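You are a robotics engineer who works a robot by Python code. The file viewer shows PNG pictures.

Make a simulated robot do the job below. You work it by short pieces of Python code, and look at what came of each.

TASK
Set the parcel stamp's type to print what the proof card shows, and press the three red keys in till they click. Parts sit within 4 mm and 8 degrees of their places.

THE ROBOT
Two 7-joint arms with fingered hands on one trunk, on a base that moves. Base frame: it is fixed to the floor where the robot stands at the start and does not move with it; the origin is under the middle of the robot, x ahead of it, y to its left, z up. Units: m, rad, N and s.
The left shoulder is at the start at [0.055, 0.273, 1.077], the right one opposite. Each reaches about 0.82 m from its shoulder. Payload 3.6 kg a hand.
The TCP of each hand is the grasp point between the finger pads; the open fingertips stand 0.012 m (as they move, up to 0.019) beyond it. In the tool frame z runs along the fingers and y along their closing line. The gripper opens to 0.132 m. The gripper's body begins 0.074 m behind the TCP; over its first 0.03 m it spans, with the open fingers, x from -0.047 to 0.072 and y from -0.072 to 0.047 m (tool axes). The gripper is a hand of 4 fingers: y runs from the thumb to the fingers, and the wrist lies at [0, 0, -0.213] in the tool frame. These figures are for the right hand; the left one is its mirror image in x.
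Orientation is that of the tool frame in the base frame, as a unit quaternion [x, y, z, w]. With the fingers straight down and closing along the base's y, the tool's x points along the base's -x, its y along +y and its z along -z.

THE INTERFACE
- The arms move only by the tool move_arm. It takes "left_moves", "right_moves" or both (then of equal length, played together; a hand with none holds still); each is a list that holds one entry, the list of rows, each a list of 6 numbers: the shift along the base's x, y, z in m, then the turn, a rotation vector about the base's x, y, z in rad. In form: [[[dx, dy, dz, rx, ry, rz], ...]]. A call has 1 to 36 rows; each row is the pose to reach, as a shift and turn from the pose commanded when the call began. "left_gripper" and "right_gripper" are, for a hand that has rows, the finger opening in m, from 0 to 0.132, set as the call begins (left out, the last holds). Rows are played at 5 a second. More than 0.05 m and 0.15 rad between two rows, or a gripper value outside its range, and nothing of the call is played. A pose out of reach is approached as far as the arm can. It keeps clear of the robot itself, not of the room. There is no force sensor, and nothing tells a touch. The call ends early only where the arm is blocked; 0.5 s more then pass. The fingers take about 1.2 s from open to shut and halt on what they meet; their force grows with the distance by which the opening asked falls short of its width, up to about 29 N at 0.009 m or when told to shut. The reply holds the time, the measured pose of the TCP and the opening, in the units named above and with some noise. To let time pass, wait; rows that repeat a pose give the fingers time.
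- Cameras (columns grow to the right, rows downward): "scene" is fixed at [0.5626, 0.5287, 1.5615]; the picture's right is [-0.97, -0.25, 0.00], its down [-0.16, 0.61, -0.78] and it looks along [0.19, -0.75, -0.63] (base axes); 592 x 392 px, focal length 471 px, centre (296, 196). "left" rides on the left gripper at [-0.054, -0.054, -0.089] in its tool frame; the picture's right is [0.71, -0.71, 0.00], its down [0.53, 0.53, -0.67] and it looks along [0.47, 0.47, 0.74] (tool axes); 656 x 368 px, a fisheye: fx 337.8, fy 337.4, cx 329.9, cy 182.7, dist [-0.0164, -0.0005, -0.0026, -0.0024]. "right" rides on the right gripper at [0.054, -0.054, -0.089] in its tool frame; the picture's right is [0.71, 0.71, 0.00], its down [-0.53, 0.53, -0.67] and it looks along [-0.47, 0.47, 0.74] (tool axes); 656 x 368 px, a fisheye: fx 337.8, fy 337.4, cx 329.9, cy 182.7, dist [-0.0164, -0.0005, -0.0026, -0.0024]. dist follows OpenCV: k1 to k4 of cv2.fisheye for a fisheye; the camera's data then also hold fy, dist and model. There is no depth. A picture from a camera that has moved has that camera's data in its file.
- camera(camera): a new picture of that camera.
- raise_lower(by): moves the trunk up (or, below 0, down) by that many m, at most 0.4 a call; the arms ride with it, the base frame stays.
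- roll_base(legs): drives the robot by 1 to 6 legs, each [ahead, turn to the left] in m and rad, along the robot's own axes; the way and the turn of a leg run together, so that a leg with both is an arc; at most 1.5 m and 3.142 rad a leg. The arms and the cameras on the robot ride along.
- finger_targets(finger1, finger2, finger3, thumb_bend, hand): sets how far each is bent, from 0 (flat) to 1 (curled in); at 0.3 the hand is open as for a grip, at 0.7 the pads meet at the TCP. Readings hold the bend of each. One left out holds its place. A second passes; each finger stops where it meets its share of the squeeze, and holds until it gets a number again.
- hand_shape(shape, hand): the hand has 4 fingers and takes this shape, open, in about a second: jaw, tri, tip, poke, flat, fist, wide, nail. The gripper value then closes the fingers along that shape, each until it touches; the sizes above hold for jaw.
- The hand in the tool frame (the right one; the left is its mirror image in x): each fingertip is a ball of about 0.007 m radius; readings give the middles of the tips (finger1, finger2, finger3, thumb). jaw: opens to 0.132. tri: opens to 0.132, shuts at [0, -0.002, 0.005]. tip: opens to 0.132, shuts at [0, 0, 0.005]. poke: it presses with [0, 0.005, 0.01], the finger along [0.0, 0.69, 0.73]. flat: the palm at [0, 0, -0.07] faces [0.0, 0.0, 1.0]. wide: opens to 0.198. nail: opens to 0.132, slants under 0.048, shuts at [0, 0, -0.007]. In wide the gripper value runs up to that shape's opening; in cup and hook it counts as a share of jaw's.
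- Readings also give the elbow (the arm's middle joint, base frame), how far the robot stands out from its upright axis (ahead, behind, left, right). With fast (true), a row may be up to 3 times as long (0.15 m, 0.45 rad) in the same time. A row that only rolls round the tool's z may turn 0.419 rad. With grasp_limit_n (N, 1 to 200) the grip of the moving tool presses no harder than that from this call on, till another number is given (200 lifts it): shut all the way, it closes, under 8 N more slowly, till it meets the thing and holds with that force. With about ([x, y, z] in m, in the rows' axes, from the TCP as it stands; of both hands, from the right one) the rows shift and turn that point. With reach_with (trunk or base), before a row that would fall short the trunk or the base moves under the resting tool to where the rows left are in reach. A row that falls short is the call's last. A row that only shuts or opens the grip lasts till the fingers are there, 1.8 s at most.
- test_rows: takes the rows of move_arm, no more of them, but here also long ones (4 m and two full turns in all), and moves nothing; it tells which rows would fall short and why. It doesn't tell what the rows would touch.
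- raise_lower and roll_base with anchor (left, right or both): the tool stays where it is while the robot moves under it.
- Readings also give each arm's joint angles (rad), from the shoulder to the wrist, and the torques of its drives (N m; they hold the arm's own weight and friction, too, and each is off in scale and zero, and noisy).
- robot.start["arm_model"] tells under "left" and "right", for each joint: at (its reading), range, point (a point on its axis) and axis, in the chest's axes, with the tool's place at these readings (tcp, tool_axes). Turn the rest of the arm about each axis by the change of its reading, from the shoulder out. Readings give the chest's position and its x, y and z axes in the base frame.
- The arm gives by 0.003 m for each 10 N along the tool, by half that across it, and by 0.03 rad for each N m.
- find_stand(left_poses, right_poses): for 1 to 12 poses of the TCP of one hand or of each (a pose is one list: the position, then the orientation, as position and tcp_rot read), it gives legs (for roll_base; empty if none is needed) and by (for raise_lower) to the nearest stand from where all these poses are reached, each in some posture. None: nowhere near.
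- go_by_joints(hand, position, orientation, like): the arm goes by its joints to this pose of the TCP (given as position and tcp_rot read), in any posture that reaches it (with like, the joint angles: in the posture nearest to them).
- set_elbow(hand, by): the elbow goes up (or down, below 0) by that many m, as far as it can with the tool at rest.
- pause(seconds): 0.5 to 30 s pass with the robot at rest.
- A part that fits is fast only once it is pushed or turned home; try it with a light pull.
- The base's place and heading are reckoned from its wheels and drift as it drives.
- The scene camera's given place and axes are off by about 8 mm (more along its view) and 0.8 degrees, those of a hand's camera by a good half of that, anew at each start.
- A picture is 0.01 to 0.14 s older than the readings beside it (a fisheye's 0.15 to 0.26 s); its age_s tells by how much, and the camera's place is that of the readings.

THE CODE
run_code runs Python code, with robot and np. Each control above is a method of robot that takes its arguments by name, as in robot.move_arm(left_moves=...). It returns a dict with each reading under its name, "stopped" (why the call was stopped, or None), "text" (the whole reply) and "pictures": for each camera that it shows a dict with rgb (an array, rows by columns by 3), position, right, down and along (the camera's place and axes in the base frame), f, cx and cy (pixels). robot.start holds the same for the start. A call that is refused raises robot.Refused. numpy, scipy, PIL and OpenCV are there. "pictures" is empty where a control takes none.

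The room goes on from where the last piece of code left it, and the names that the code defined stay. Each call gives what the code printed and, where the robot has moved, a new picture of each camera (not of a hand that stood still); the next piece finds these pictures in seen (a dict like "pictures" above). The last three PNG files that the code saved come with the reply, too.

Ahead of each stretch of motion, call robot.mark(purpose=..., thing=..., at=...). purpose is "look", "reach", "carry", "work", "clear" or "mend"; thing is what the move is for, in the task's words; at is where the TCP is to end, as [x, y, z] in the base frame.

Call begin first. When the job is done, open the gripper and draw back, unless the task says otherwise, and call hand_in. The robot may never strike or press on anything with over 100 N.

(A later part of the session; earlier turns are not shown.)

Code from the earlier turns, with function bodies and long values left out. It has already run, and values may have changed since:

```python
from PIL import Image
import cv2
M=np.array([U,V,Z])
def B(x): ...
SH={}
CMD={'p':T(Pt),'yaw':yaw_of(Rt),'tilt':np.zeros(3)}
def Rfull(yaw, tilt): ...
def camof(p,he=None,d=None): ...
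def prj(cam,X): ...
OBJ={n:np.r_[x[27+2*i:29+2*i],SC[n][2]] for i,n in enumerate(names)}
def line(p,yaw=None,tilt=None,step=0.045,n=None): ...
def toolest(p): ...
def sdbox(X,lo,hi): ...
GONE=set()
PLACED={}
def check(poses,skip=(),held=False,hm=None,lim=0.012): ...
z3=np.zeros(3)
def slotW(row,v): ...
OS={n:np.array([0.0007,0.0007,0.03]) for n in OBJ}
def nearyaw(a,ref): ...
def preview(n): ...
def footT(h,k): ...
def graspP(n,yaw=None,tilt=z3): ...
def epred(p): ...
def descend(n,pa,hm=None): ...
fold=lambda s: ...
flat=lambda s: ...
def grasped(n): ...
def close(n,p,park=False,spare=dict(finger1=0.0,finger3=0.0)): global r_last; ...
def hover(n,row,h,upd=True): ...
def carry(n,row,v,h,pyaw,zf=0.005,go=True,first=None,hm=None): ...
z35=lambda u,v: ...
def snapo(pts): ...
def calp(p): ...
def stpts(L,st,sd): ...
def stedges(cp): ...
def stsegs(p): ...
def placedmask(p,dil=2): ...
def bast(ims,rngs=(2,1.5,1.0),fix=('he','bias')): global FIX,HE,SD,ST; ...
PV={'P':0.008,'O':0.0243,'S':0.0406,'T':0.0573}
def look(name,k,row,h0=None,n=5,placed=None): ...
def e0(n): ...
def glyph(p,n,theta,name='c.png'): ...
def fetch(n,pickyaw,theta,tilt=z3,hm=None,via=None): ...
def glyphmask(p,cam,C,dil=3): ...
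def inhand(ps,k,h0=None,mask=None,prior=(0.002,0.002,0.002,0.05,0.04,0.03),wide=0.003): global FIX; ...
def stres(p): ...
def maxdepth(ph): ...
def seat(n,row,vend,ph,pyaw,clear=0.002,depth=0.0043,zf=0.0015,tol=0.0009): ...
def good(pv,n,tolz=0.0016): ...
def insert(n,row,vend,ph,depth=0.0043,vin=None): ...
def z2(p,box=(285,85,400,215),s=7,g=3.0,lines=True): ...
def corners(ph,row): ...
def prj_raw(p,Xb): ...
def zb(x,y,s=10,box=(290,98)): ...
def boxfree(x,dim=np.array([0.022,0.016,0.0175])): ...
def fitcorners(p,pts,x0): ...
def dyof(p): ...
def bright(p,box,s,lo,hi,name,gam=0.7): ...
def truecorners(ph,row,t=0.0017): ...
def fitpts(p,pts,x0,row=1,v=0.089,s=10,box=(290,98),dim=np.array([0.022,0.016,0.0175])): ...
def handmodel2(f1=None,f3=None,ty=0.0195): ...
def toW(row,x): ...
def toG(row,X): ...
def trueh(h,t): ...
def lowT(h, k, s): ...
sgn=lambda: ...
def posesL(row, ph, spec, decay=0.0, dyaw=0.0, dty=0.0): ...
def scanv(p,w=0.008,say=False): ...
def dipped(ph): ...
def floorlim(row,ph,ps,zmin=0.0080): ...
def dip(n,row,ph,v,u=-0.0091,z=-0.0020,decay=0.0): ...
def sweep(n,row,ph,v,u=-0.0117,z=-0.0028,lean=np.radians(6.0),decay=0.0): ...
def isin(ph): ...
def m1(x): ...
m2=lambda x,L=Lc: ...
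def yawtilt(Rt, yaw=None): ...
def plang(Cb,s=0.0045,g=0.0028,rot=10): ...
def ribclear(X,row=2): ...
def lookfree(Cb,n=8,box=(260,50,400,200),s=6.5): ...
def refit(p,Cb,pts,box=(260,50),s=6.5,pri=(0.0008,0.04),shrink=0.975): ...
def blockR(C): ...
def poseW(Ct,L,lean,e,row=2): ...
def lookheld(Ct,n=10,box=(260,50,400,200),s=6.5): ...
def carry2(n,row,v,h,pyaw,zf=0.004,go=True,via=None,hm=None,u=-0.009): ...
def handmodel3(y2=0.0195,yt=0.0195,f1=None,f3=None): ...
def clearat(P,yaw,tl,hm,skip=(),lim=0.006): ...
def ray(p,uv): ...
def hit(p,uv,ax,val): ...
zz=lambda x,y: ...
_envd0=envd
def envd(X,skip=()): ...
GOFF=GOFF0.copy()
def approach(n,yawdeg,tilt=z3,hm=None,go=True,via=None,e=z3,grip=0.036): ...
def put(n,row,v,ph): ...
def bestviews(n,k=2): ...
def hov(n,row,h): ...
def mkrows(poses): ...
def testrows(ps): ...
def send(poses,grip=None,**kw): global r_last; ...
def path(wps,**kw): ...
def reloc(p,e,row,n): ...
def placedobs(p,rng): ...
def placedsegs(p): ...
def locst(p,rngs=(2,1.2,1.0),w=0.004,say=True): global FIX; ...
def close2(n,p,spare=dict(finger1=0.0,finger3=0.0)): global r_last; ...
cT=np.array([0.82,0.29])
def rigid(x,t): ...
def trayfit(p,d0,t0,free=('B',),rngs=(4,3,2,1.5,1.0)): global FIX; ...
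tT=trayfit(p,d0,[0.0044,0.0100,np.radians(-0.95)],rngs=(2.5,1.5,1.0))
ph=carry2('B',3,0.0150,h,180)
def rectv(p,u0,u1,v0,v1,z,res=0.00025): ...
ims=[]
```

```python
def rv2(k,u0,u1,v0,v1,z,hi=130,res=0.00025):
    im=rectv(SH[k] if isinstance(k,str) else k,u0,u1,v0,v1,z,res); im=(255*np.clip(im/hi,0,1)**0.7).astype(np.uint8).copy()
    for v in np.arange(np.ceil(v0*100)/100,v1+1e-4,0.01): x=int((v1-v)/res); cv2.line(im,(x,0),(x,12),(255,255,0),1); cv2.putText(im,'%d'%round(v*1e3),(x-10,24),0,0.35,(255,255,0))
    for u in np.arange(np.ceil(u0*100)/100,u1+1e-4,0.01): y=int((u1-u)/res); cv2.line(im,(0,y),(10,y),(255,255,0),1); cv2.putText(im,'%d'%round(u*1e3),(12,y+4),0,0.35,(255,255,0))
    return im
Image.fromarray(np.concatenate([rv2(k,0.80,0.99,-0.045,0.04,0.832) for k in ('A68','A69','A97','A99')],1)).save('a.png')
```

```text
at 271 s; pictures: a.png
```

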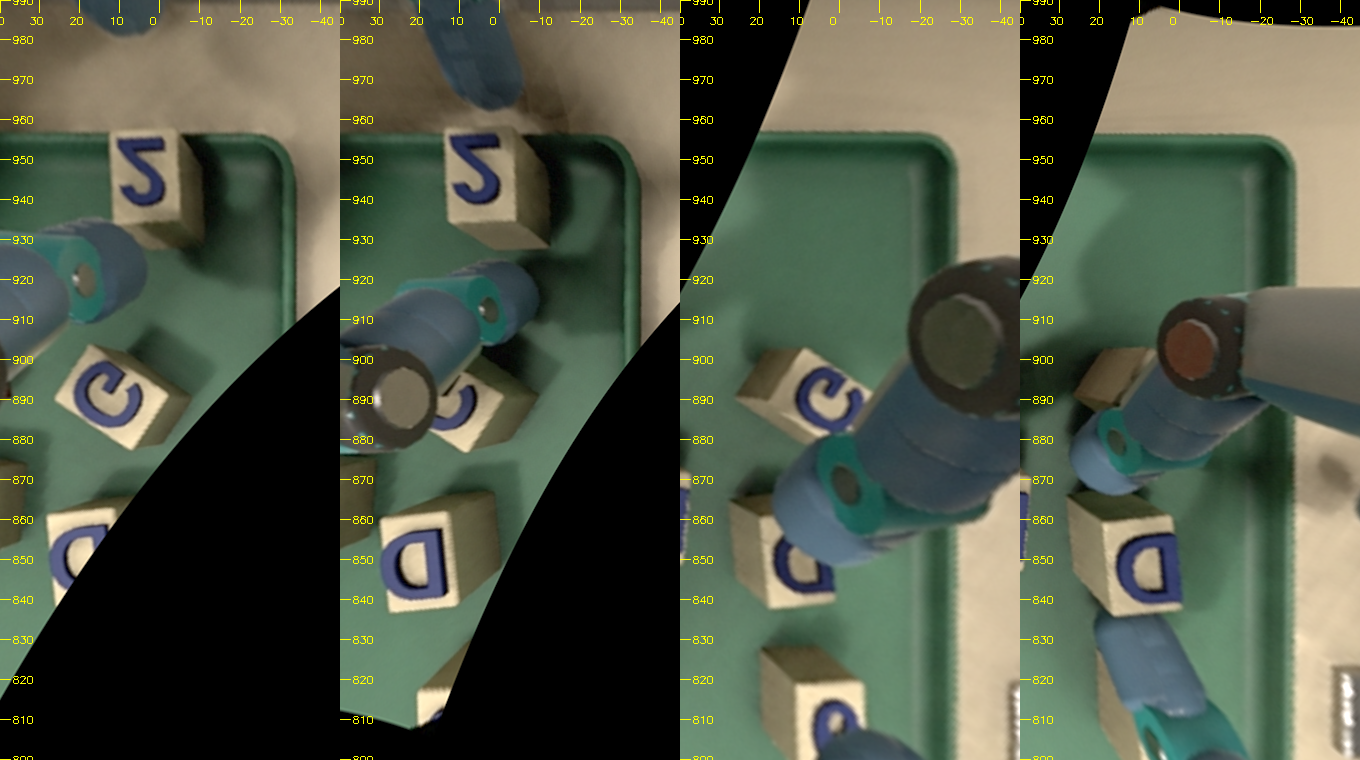

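```python
TRAYT=tT.copy()
def rimd(X):
    t=TRAYT; c,s=np.cos(t[2]),np.sin(t[2]); Y=X.copy(); Y[:,:2]=(X[:,:2]-cT-t[:2])@np.array([[c,-s],[s,c]])+cT
    u0,u1,v0,v1,w,z=0.722,0.957,-0.0315,0.304,0.005,0.831
    return np.min([sdbox(Y,np.array(a),np.array(b)) for a,b in [((u0,v0,0.8),(u0+w,v1,z)),((u1-w,v0,0.8),(u1,v1,z)),((u0,v0,0.8),(u1,v0+w,z)),((u0,v1-w,0.8),(u1,v1,z))]],0)
def envd(X,skip=()):
    D=_envd0(X,skip); D['cradle']=sdbox(X,np.array([0.719,-0.242,0.8]),np.array([0.881,-0.0755,0.900])); D['rim']=rimd(X); return D
GOFF0=GOFF.copy()
yaw=nearyaw(OBJ['A'][2],np.radians(114)); print(np.degrees(yaw))
for op in (0.030,0.033):
  for gx in (0.0003,0.0018,-0.0012):
    for gy in (0.0016,0.003):
        GOFF=np.array([gx,gy,0]); y=op/2+0.0065; print(op,gx,gy,clearat(graspP('A',yaw,z3),yaw,z3,handmodel3(y+0.0012,y-0.0012),(),0.005))
GOFF=GOFF0.copy()
```

```text
115.06436600017079
0.03 0.0003 0.0016 {'A': ('f2', 2.3), 'k3': ('f2', -3.8)}
0.03 0.0003 0.003 {'A': ('f2', 0.9), 'k3': ('f2', -2.9)}
0.03 0.0018 0.0016 {'A': ('f2', 2.3), 'k3': ('f2', -4.7)}
0.03 0.0018 0.003 {'A': ('f2', 0.9), 'k3': ('f2', -3.9)}
0.03 -0.0012 0.0016 {'A': ('f2', 2.3), 'k3': ('f2', -2.7)}
0.03 -0.0012 0.003 {'A': ('f2', 0.9), 'k3': ('f2', -1.8)}
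0.033 0.0003 0.0016 {'A': ('f2', 3.8), 'k3': ('f2', -4.6)}
0.033 0.0003 0.003 {'A': ('f2', 2.4), 'k3': ('f2', -3.8)}
0.033 0.0018 0.0016 {'A': ('f2', 3.8), 'k3': ('f2', -5.5)}
0.033 0.0018 0.003 {'A': ('f2', 2.4), 'k3': ('f2', -4.7)}
0.033 -0.0012 0.0016 {'A': ('f2', 3.8), 'k3': ('f2', -3.6)}
0.033 -0.0012 0.003 {'A': ('f2', 2.4), 'k3': ('f2', -2.7)}
at 271 s; pictures: none, as the robot has not moved
```

```python
GOFF=np.array([-0.0009,0.0030,0]); Rt_=M@Rfull(yaw,z3)
pa=approach('A',114,e=e0('A')-Rt_@[0.005,0,0],grip=0.030,hm=handmodel3(0.022,0.022)); glyph(pa,'A',-66)
```

```text
A yaw 115.1 q7 0.03
rows 16 near: {'A': ('f2', 15, 12.7)}
at grasp {'k3': ('f2', -1.6)}
t 274.4 n 16 at [0.7685 0.2517 0.8613] err mm [ 0.3  1.  -1.5] deg [-0.04  0.11 -0.2 ] gap 0.0279 
loc rms 0.19 175 moved {}
vis-cmd [2.14 3.24 2.56] [ 0.05  0.07 -0.14] | cam-cmd [ 0.9 -0.6  0.5] | tcp-cmd [ 0.3  1.  -1.5]
A [0.7714 0.2599] -64.8 pts 89 bend [0.04, 0.61, 0.05, 0.62]
at 274 s; pictures: scene, left, a.png, c.png
```

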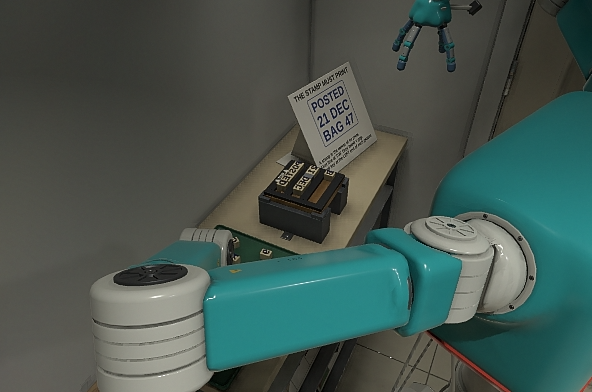

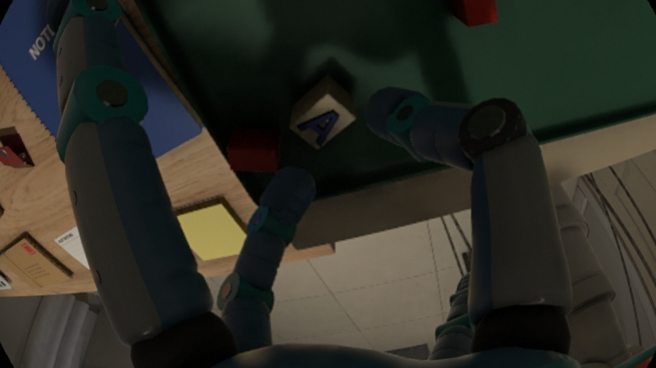

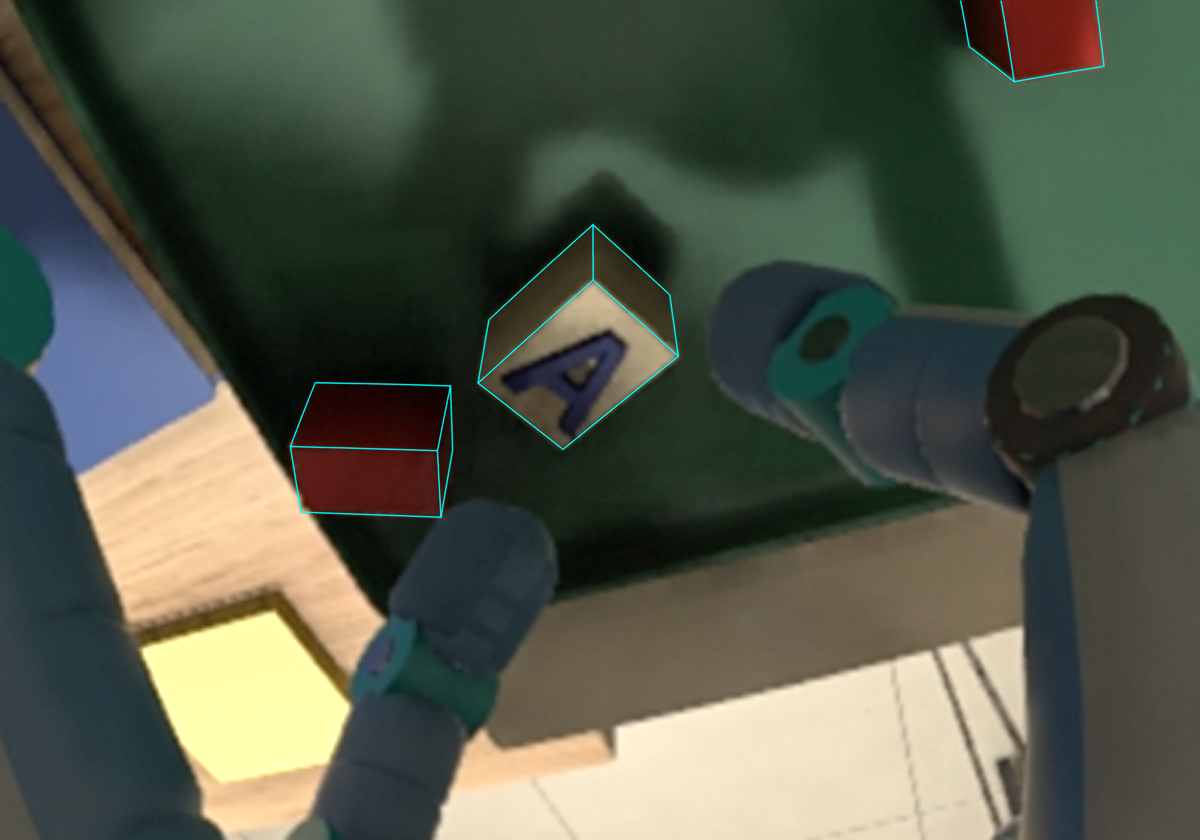

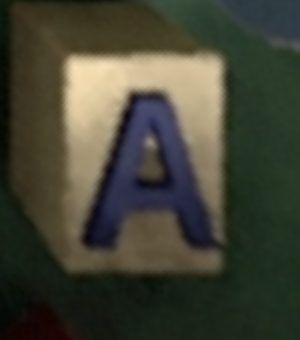

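```python
def descend2(n,pa,side=0.0,ez=None,dz=0.0,hm=None,dy=0.0):
    yaw=nearyaw(OBJ[n][2],CMD['yaw']); tl=CMD['tilt']; g=graspP(n,yaw,tl); e=epred(pa)
    if ez is not None: e[2]=ez
    ps=line(g-e+M@Rfull(yaw,tl)@[side,dy,0]+[0,0,dz],yaw,n=4); near=check(ps,hm=hm,lim=0.004,skip=(n,))
    r=send(ps); print('tq',np.round(r['left_joint torques'][:4],1)); p=preview(n); g=graspP(n,yaw,tl); P_,R_=toolest(p); p['togo']=g-P_; p['tg']=R_.T@p['togo']
    print('to go tool',np.round(p['tg']*1e3,2),'yaw',round(np.degrees(nearyaw(OBJ[n][2],CMD['yaw'])-CMD['yaw']-p['er'][2]),2)); return p
print(epred(pa))
pd=descend2('A',pa,side=0.002,ez=-0.0003)
```

```text
[0.0013 0.003  0.0028]
rows 4 near: {'k3': ('f2', 3, 1.8)}
t 275.6 n 4 at [0.7693 0.2529 0.8398] err mm [ 0.5 -0.  -1.5] deg [ 0.11  0.04 -0.1 ] gap 0.028 
tq [7.6 4.2 3.8 0. ]
loc rms 0.15 145 moved {}
vis-cmd [ 0.81  2.62 -1.49] [ 0.08  0.   -0.14] | cam-cmd [-0.5  1.1  0.9] | tcp-cmd [ 0.5 -0.  -1.5]
A [0.7712 0.26  ] -64.9 pts 87 bend [0.04, 0.62, 0.05, 0.62]
to go tool [-2.42  0.37 -1.19] yaw -0.0
at 276 s; pictures: scene, left, a.png
```

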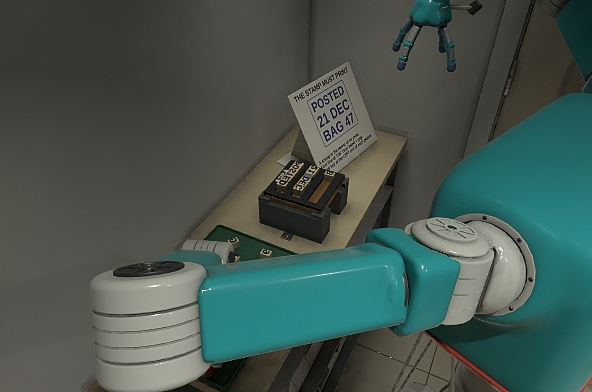

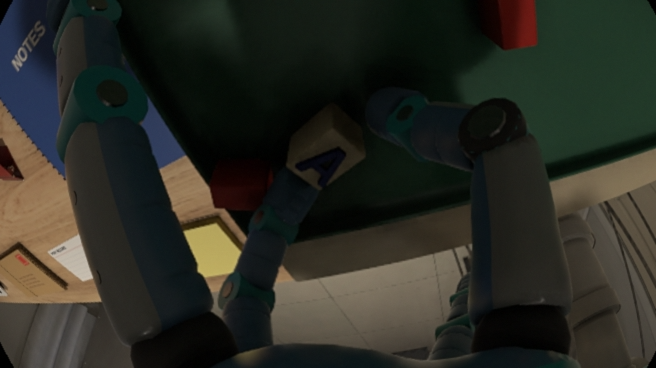

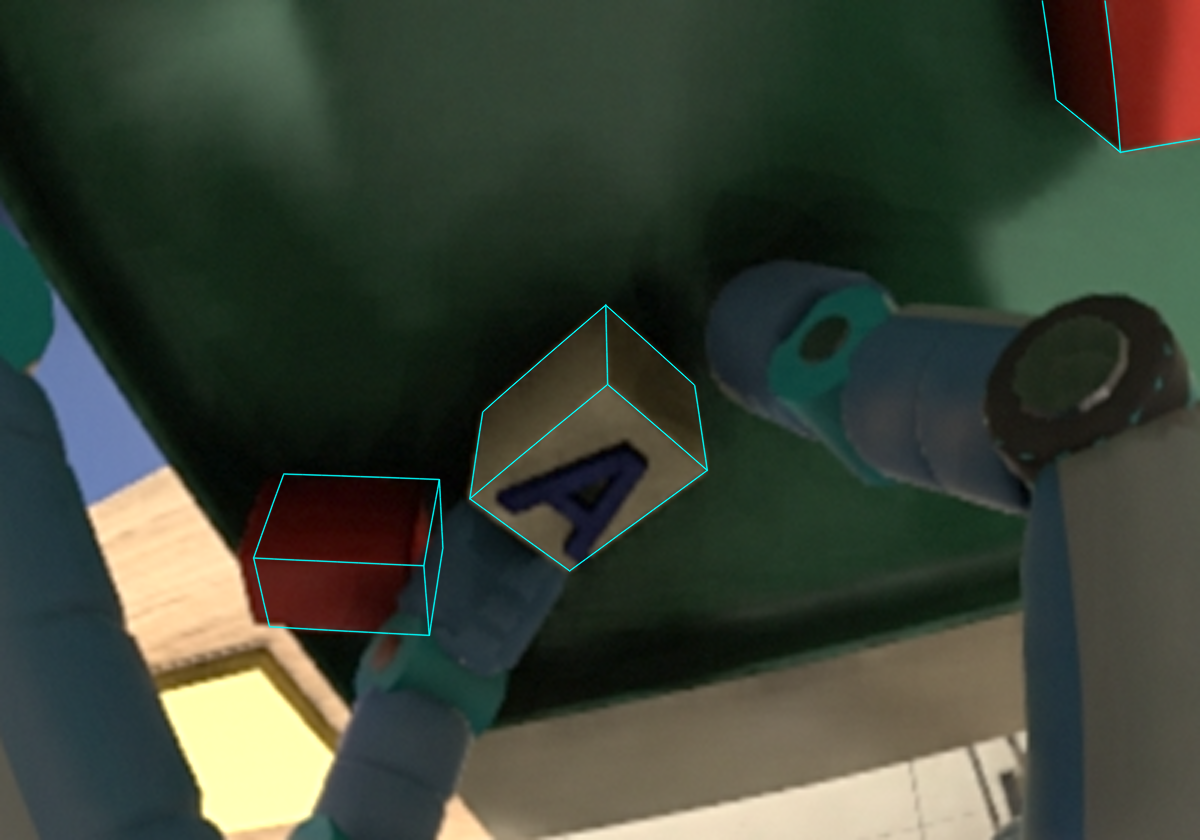

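```python
R_=toolest(pd)[1]; pd['tg']=np.array([-0.0019,-0.0010,-0.0010]); pd['togo']=R_@pd['tg']
h=close2('A',pd); GOFF=GOFF0.copy(); ps=carry2('A',3,0.0243+0.009,h,180,go=False)
```

```text
t 276.6 n 2 at [0.7708 0.2525 0.8415] err mm [-0.1 -0.3 -0.8] deg [ 0.11  0.04 -0.1 ] gap 0.029 
tips [[-0.0993, -0.0003, -0.0121], [0.0001, 0.0182, 0.0045], [0.0983, 0.0008, -0.0106], [0.0003, -0.0127, 0.0039]] fingers
in hand mm [-1.83  1.14  0.11] deg [-0.25  0.33 -1.2 ] sd [0.21 0.19 0.31 0.43 0.42 0.3 ] rms 0.15 74
dy -1.59
rows 18 near: {'stamp': ('held', 17, 1.4), 'k3': ('f2', 0, 4.6), '@B': ('held', 17, 4.7)}
at 278 s; pictures: scene, left, b.png
```

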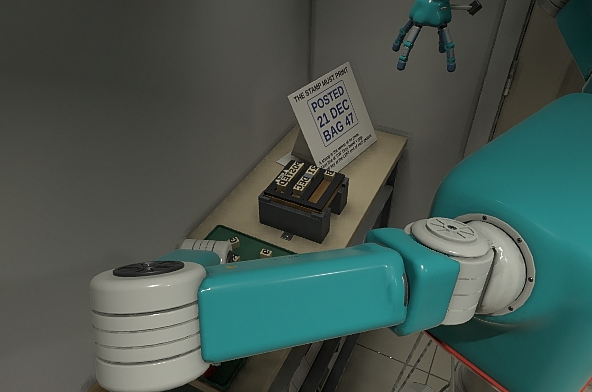

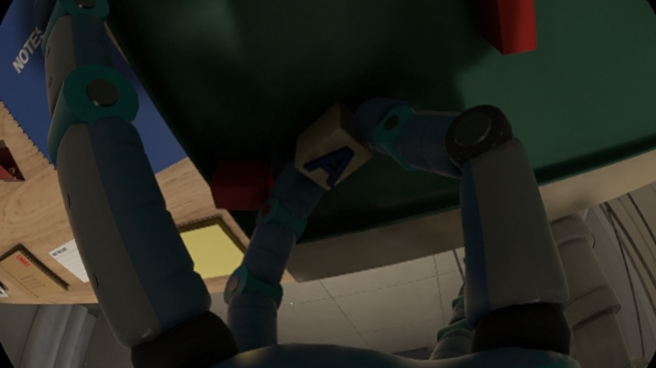

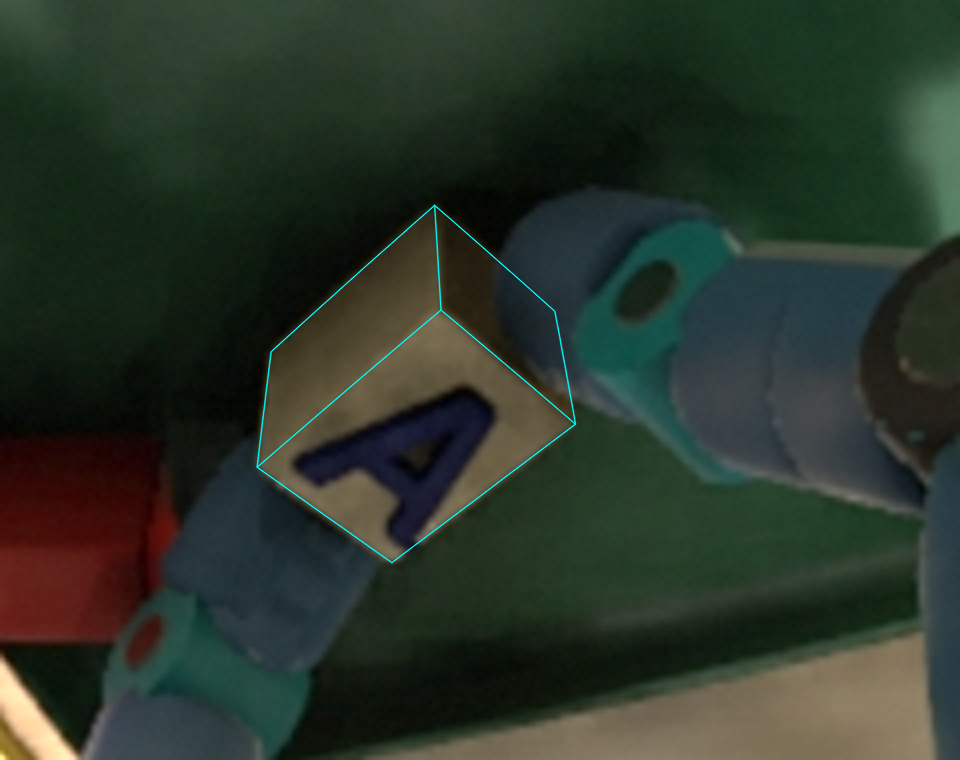

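```python
ph=carry2('A',3,0.0243+0.009,h,180)
```

```text
rows 18 near: {'stamp': ('held', 17, 1.4), 'k3': ('f2', 0, 4.6), '@B': ('held', 17, 4.7)}
t 281.9 n 18 at [ 0.7604 -0.1846  0.9327] err mm [ 1.8 -2.3 -0.7] deg [0.02 0.11 0.11] gap 0.0862 
in hand mm [-3.5   3.96  0.61] deg [ 1.71  9.31 -0.4 ] sd [0.15 0.14 0.24 0.31 0.3  0.26] rms 0.19 80
loc rms 0.21 307 sd [0.04 0.07 0.06] vis-cmd [ 0.72 -2.23 -0.29] [ 0.15  0.26 -0.28] | cam-cmd [ 1.2 -1.3  0.8] | tcp-cmd [ 1.8 -2.3 -0.7]
foot u,v,z mm [-0.04 30.47  2.86] yaw 0.24 lean u,v [-12.31   9.18]
dy 0.79 near edge [-10.51  30.79   1.15] far edge [10.97 30.88  5.93] tips u,z [-17.5  12.5  13.2  19.4] tq [15.7  6.3  5.6 -1.5 -0.1]
  B u,v,z [-0.17  9.94 -7.21] yaw -0.2 sd [0.39 0.75 1.02] rms 0.13 17
at 282 s; pictures: scene, left, a.png
```

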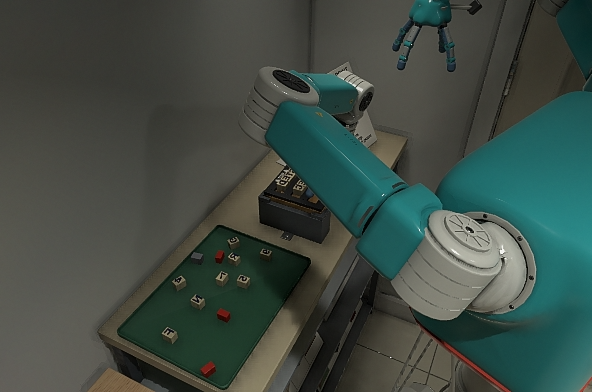

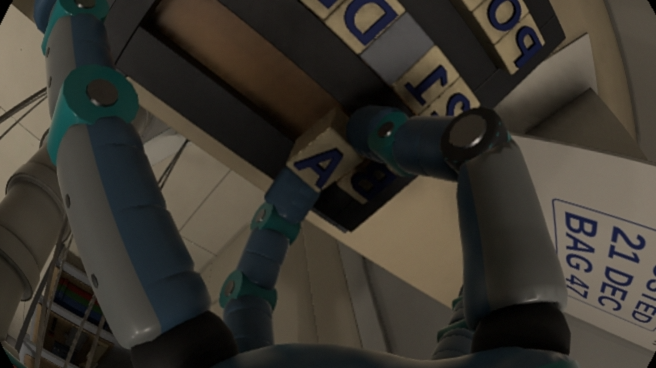

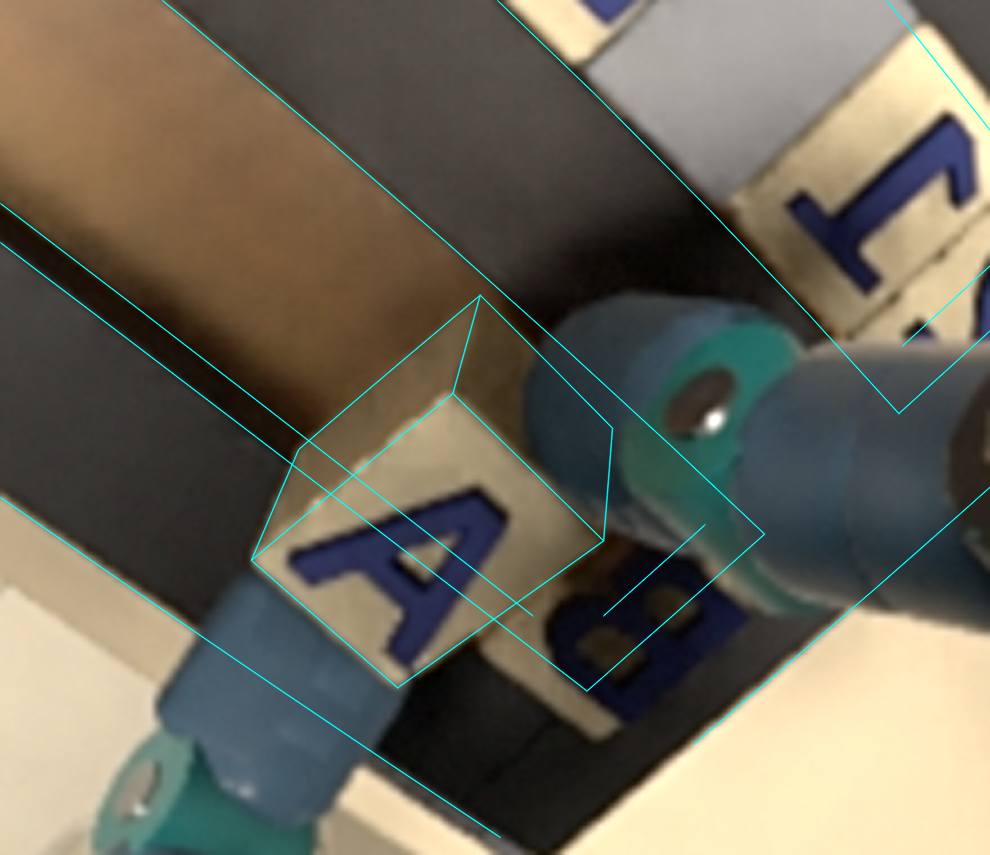

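```python
robot.mark(purpose='carry',thing='letter A',at=[float(x) for x in B(CMD['p']+[-0.001,-0.007,-0.005])])
pv=put('A',3,0.0240,ph)
```

```text
t 282.5 n 3 at [ 0.7598 -0.1889  0.9296] err mm [-0.4 -1.1 -0.1] deg [-0.03  0.02  0.13] gap 0.0862 
in hand mm [-3.68  3.96  0.62] deg [ 1.61 10.36 -0.46] sd [0.13 0.13 0.23 0.31 0.29 0.26] rms 0.23 86
loc rms 0.21 349 sd [0.03 0.06 0.06] vis-cmd [0.09 0.28 1.34] [ 0.1   0.29 -0.23] | cam-cmd [-1.5 -1.6  0.8] | tcp-cmd [-0.4 -1.1 -0.1]
foot u,v,z mm [ 0.91 27.32  0.9 ] yaw 0.18 lean u,v [-12.12  10.29]
dy 0.8 near edge [-9.57 27.66 -0.77] far edge [11.92 27.72  3.95] tips u,z [-16.6  10.5  14.2  17.4] tq [15.5  6.   5.1 -1.6 -0.2]
  B u,v,z [-0.2   9.93 -7.25] yaw -0.3 sd [0.44 0.82 1.09] rms 0.13 15
t 283.6 n 4 at [ 0.7602 -0.1916  0.9255] err mm [-0.1 -0.  -0.4] deg [-0.08  0.1  -0.05] gap 0.0862 
in hand mm [-3.45  4.18  0.7 ] deg [ 2.25  8.44 -0.62] sd [0.17 0.18 0.32 0.41 0.31 0.28] rms 0.22 79
loc rms 0.2 314 sd [0.03 0.07 0.06] vis-cmd [ 0.45 -0.76  1.18] [-0.11 -0.44 -0.44] | cam-cmd [ 0.4 -0.5  0.5] | tcp-cmd [-0.1 -0.  -0.4]
foot u,v,z mm [-0.32 22.87 -3.19] yaw 0.08 lean u,v [-7.46  8.6 ]
dy 1.48 near edge [-10.62  23.55  -3.34] far edge [11.19 23.58 -0.45] tips u,z [-15.8   8.2  14.5  12.1] tq [14.9  4.9  5.2 -1.1  0.2]
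  B u,v,z [-0.06  9.56 -7.47] yaw -0.0 sd [0.47 2.   0.89] rms 0.07 12
face -11.06 IN
tips [-0.0001, 0.0178, 0.005] [-0.0002, -0.0167, 0.0041]
t 286.1 n 4 at [ 0.7591 -0.1879  0.9607] err mm [-1.3 -0.4 -1.2] deg [ 0.01  0.02 -0.05] gap 0.0874 
loc rms 0.21 408 sd [0.07 0.09 0.09] vis-cmd [-0.03 -0.83 -0.84] [ 0.16  0.33 -0.32] | cam-cmd [-1.4 -1.1  0.6] | tcp-cmd [-1.3 -0.4 -1.2]
  Da u,v,z [-0.07 56.52 -7.85] yaw 0.1 sd [0.17 0.43 1.88] rms 0.11 21
  b2 u,v,z [-0.03 40.15 -8.11] yaw -0.3 sd [0.04 0.14 0.4 ] rms 0.16 46
  1 u,v,z [ 0.2  24.1  -8.11] yaw 0.4 sd [0.03 0.18 0.37] rms 0.18 41
  O u,v,z [ 0.16 24.43 -7.5 ] yaw -0.1 sd [0.34 0.72 1.51] rms 0.27 17
  A u,v,z [-0.37 24.69 -8.14] yaw 0.2 sd [0.15 0.18 0.42] rms 0.24 56
  2 u,v,z [ 0.15  8.48 -7.94] yaw 0.1 sd [0.05 0.31 0.62] rms 0.25 32
  B u,v,z [-0.09  9.37 -7.4 ] yaw 0.1 sd [0.46 0.55 1.16] rms 0.16 25
  P u,v,z [ 0.39  7.92 -8.9 ] yaw -0.6 sd [0.17 0.29 0.55] rms 0.27 33
v 0.02468677911725091
at 286 s; pictures: scene, left, a.png
```

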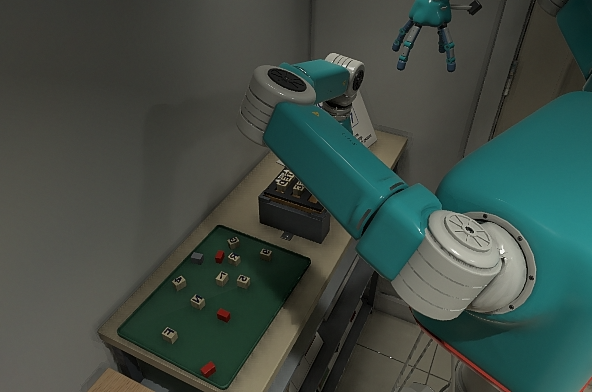

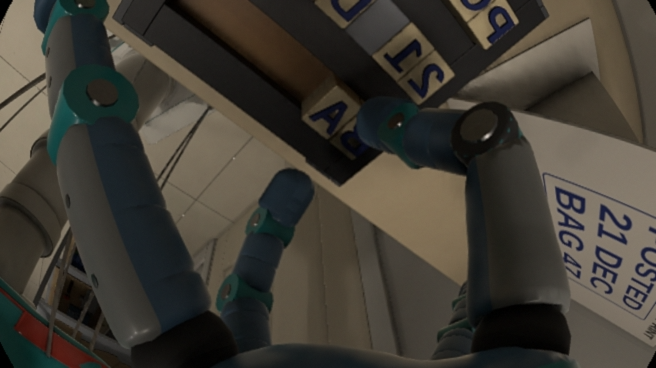

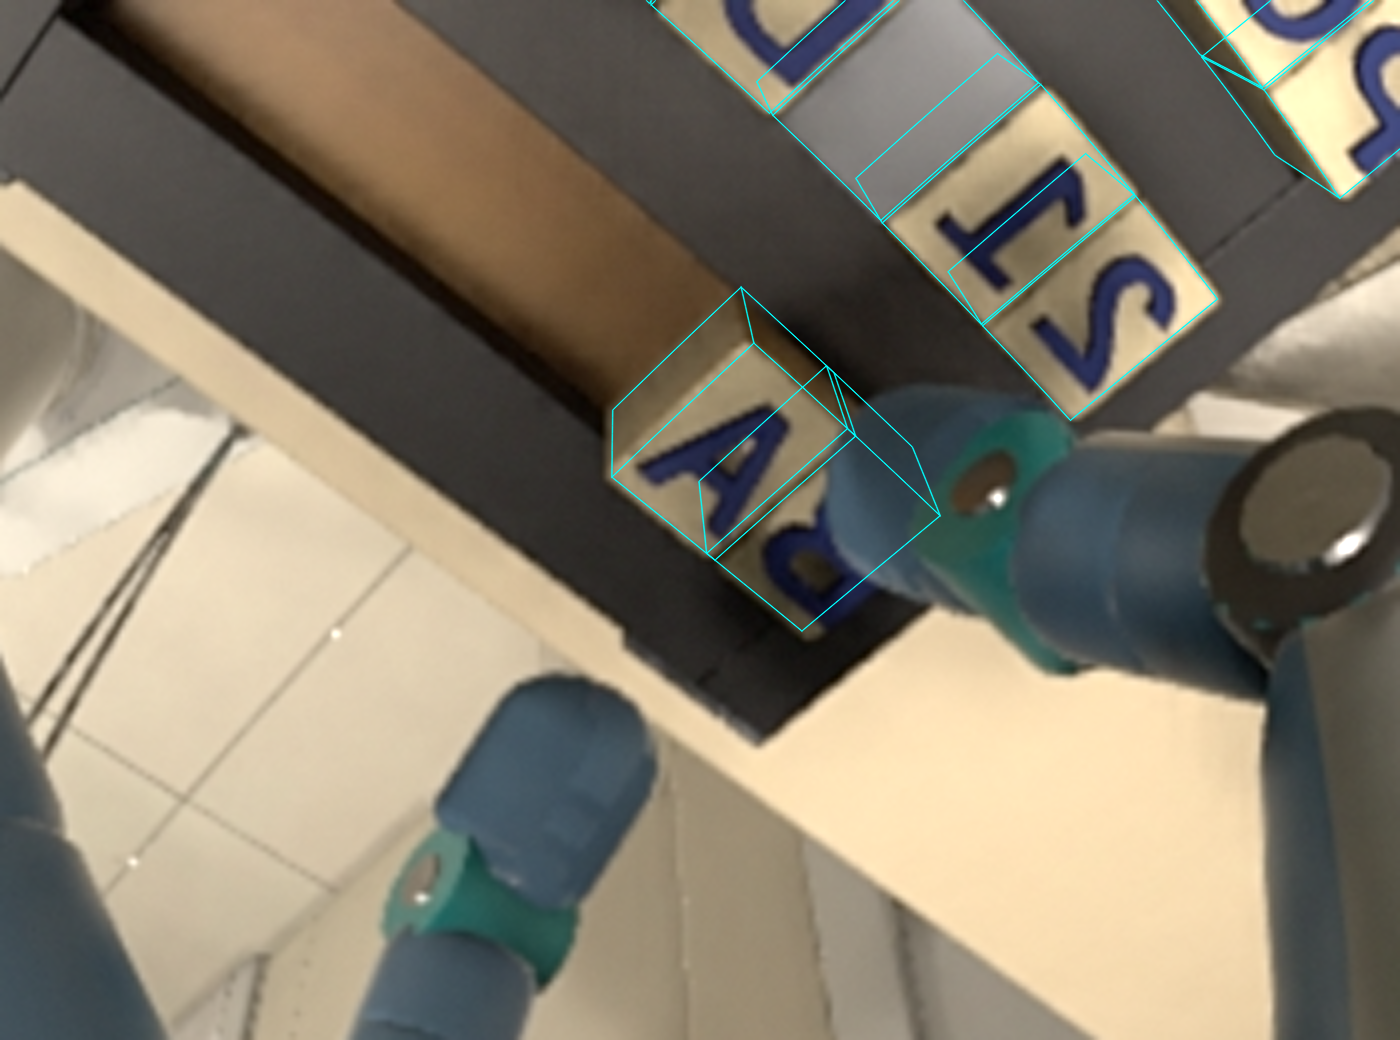

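```python
PLACED['B']=slotW(3,0.0086); PV['B']=0.0086
OBJ['k3'][:2]+=[0.001,0.0025]; OS['k3']=np.array([0.002,0.002,0.06])
ps=approach('G',55,go=False,e=e0('G')); print([ (np.round(p_,3).tolist(),round(np.degrees(y))) for p_,y,t in ps][::2]); testrows(ps)
```

```text
G yaw 54.5 q7 -0.97
rows 20 near: {'G': ('f2', 19, 13.0)}
at grasp {'rim': ('th', 6.7)}
[([0.761, -0.185, 0.962], 178), ([0.771, -0.153, 0.961], 165), ([0.783, -0.117, 0.96], 149), ([0.794, -0.081, 0.958], 133), ([0.806, -0.045, 0.957], 118), ([0.817, -0.009, 0.956], 102), ([0.833, 0.016, 0.947], 86), ([0.861, 0.016, 0.922], 71), ([0.888, 0.016, 0.895], 56), ([0.89, 0.016, 0.862], 55)]
every row is in reach
left fingertips at the last pose, as now bent (base frame): [[0.944, -0.23, 0.873], [0.892, -0.143, 0.856], [0.809, -0.086, 0.872], [0.863, -0.17, 0.856]]
at 286 s; pictures: scene
```

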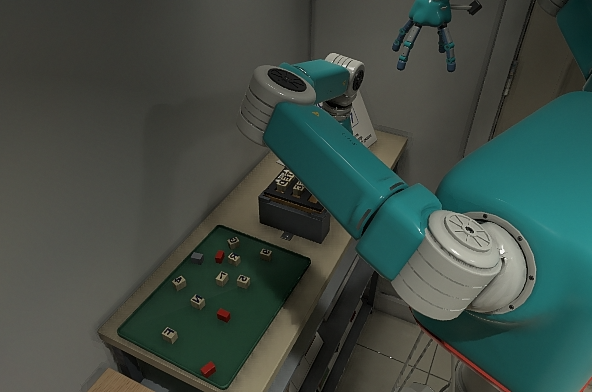

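```python
pa=approach('G',55,e=e0('G')); glyph(pa,'G',236)
```

```text
G yaw 54.5 q7 -0.97
rows 20 near: {'G': ('f2', 19, 13.0)}
at grasp {'rim': ('th', 6.7)}
t 290.4 n 20 at [0.891  0.0164 0.8598] err mm [ 0.7  0.6 -1.8] deg [ 0.11 -0.02  0.02] gap 0.0356 
loc rms 0.2 410 moved {'k1': [-0.5, -1.7, 0.1], 'b1': [0.3, -1.8, -0.6], '7': [-0.3, 1.4, -0.4], '5': [0.1, 1.4, 0.1]}
vis-cmd [ 0.97 -1.16 -1.37] [ 0.16 -0.07  0.09] | cam-cmd [ 1.3 -1.1 -0.2] | tcp-cmd [ 0.7  0.6 -1.8]
G [0.8898 0.0168] 55.3 pts 87 bend [0.04, 0.59, 0.05, 0.59]
at 290 s; pictures: scene, left, a.png, c.png
```

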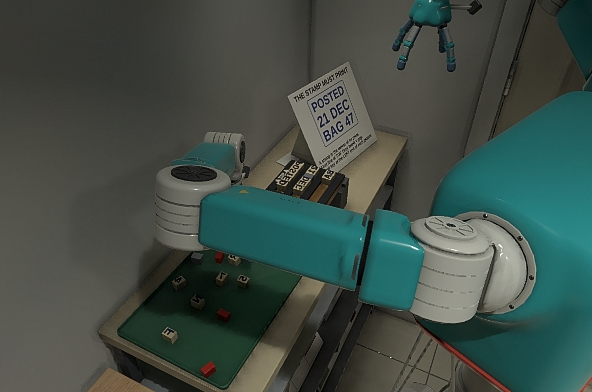

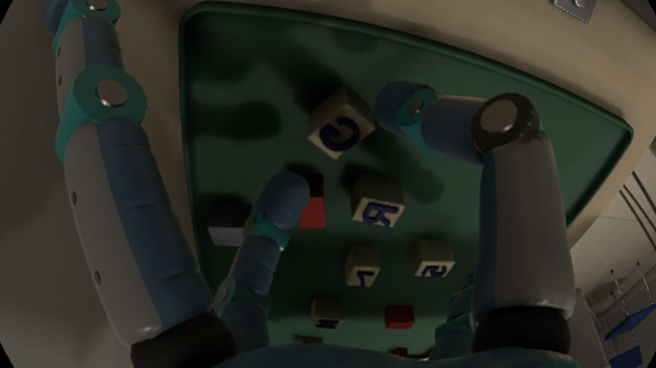

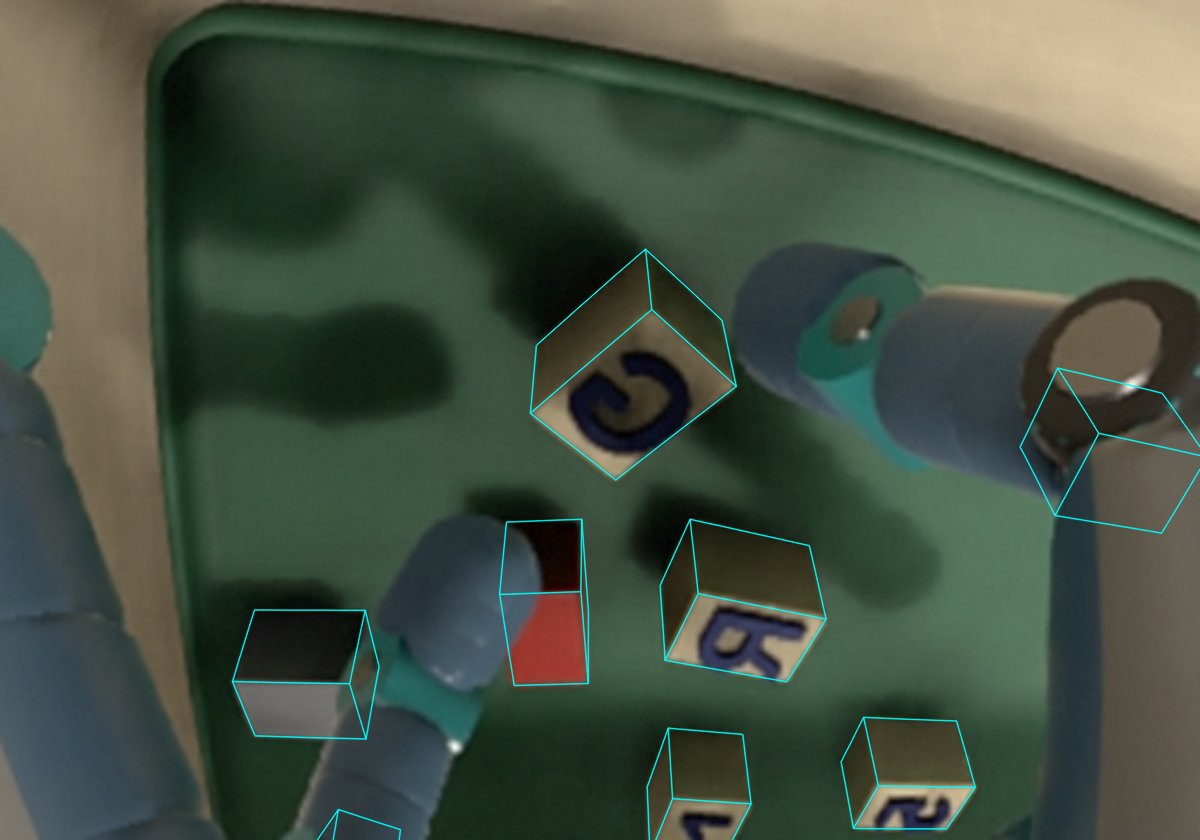

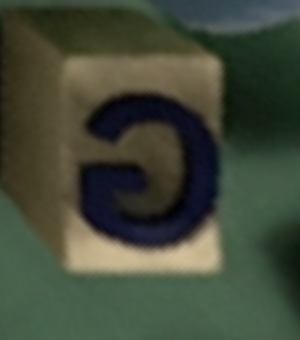

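```python
pd=descend2('G',pa)
if np.abs(pd['tg']).max()<0.003:
    if abs(pd['tg'][0])>0.0012: pd['tg']=pd['tg']*[2,1,1]
    h=close2('G',pd); ps=carry2('G',3,0.0405+0.008,h,180,go=False)
```

```text
rows 4 near: {}
t 291.5 n 4 at [0.8905 0.0168 0.8419] err mm [1.3 0.4 0.2] deg [ 0.11 -0.02 -0.12] gap 0.0356 
tq [16.3  6.3  5.8 -0.3]
loc rms 0.21 391 moved {}
vis-cmd [ 1.01 -0.61  0.19] [ 0.09 -0.02 -0.17] | cam-cmd [0.5 0.4 0.6] | tcp-cmd [1.3 0.4 0.2]
G [0.8897 0.0167] 55.3 pts 92 bend [0.04, 0.59, 0.05, 0.59]
to go tool [ 0.67 -1.18  0.9 ] yaw 0.19
t 292.2 n 2 at [0.8893 0.0153 0.8405] err mm [ 1.3 -0.5 -0.3] deg [ 0.11 -0.02 -0.12] gap 0.0356 
tips [[-0.0995, -0.0002, -0.0123], [-0.0002, 0.0162, 0.005], [0.0977, 0.0002, -0.011], [0.0, -0.0171, 0.006]] fingers
in hand mm [1.26 1.62 0.79] deg [-1.11 -0.53  0.13] sd [0.22 0.2  0.32 0.51 0.42 0.33] rms 0.18 69
dy 2.16
rows 23 near: {'stamp': ('held', 22, 2.2)}
at 293 s; pictures: scene, left, a.png, b.png
```

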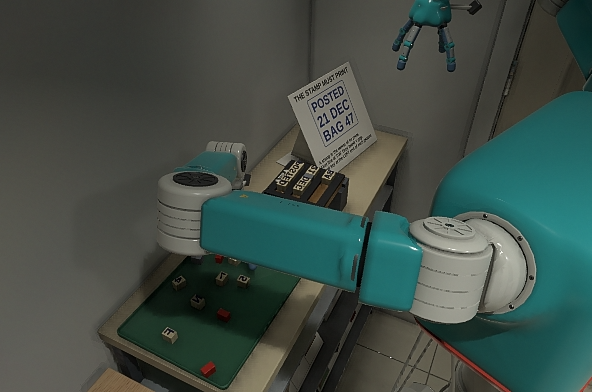

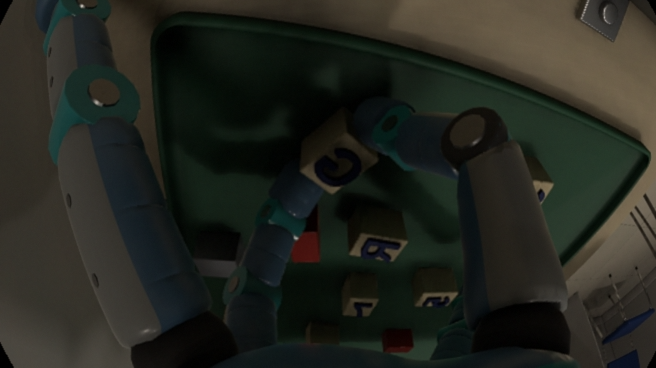

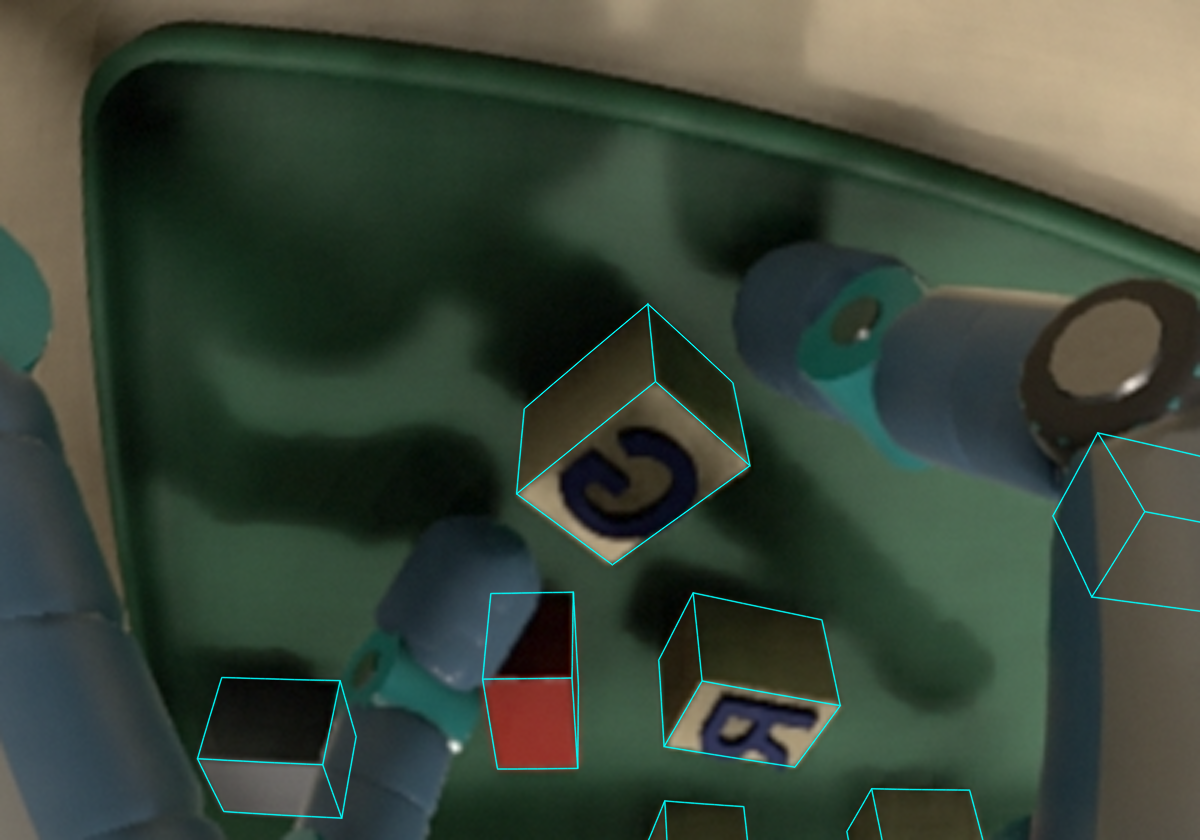

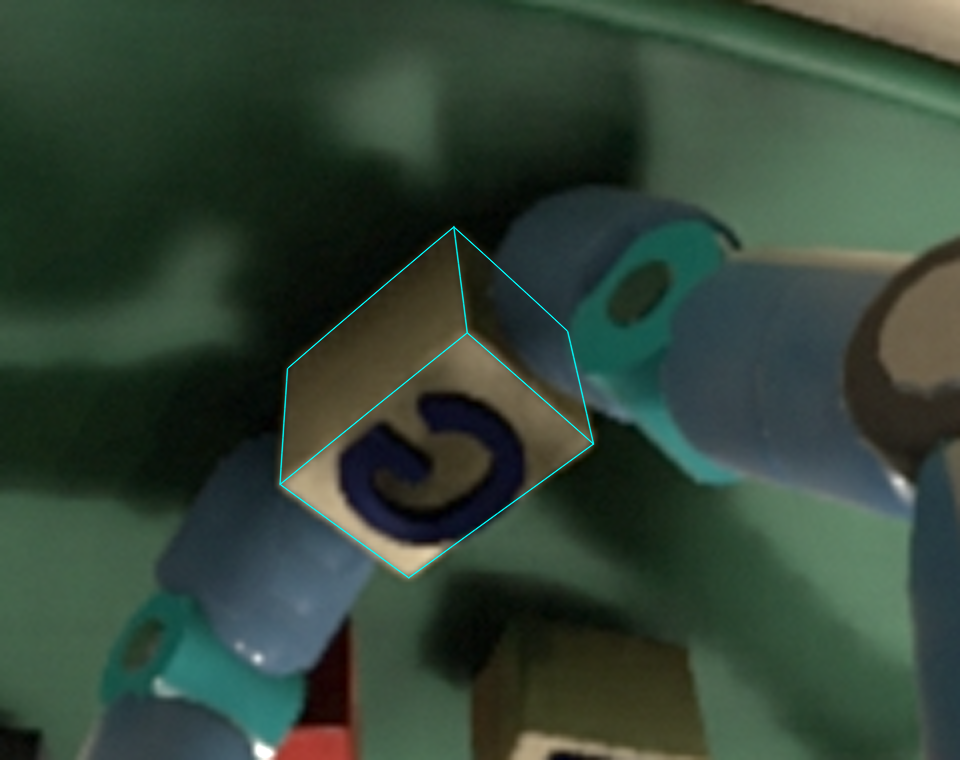

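```python
def okhov(ph,v): return -0.0125<ph['L'][0]<-0.006 and 0.0<ph['L'][2]<0.009 and abs(ph['L'][1]-v)<0.005 and abs(ph['ax'][1])<0.2 and abs(ph['yw'])<0.06
ph=carry2('G',3,0.0405+0.008,h,180)
if okhov(ph,0.0485): pv=put('G',3,0.0406,ph)
```

```text
rows 23 near: {'stamp': ('held', 22, 2.2)}
t 298.4 n 23 at [ 0.7596 -0.1641  0.9321] err mm [ 0.6  0.5 -2. ] deg [ 0.01  0.14 -0.13] gap 0.087 
in hand mm [ 0.52  0.9  -0.11] deg [-0.47  0.55 -0.  ] sd [0.18 0.19 0.31 0.54 0.32 0.29] rms 0.25 65
loc rms 0.23 439 sd [0.03 0.06 0.06] vis-cmd [ 1.33  0.55 -2.05] [-0.04  0.39 -0.33] | cam-cmd [ 2.9  1.3 -0.6] | tcp-cmd [ 0.6  0.5 -2. ]
foot u,v,z mm [ 3.25 49.54  2.81] yaw -0.32 lean u,v [-10.62   0.65]
dy 1.85 near edge [-7.04 50.54  2.47] far edge [14.58 50.42  6.55] tips u,z [-12.8  10.5  18.9  17.3] tq [16.4  6.4  5.8 -0.9 -0.1]
  A u,v,z [-0.26 24.85 -7.79] yaw -0.0 sd [0.39 0.79 0.99] rms 0.22 23
t 299.3 n 3 at [ 0.7577 -0.1719  0.9309] err mm [ 0.4  0.4 -0.7] deg [-0.13  0.21  0.09] gap 0.087 
in hand mm [ 0.47  0.85 -0.16] deg [-0.38  0.69  0.12] sd [0.18 0.2  0.28 0.58 0.31 0.31] rms 0.22 67
loc rms 0.22 371 sd [0.03 0.06 0.06] vis-cmd [ 0.64  1.26 -1.07] [ 0.08  0.41 -0.2 ] | cam-cmd [ 0.5  0.1 -0.9] | tcp-cmd [ 0.4  0.4 -0.7]
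foot u,v,z mm [ 0.96 42.55  1.33] yaw -0.09 lean u,v [-10.7   0.6]
dy 1.8 near edge [-9.35 43.48  0.93] far edge [12.26 43.45  5.04] tips u,z [-15.2   9.   16.5  15.7] tq [16.2  5.8  5.5 -1.4 -0.1]
dip not good
at 299 s; pictures: scene, left, a.png
```

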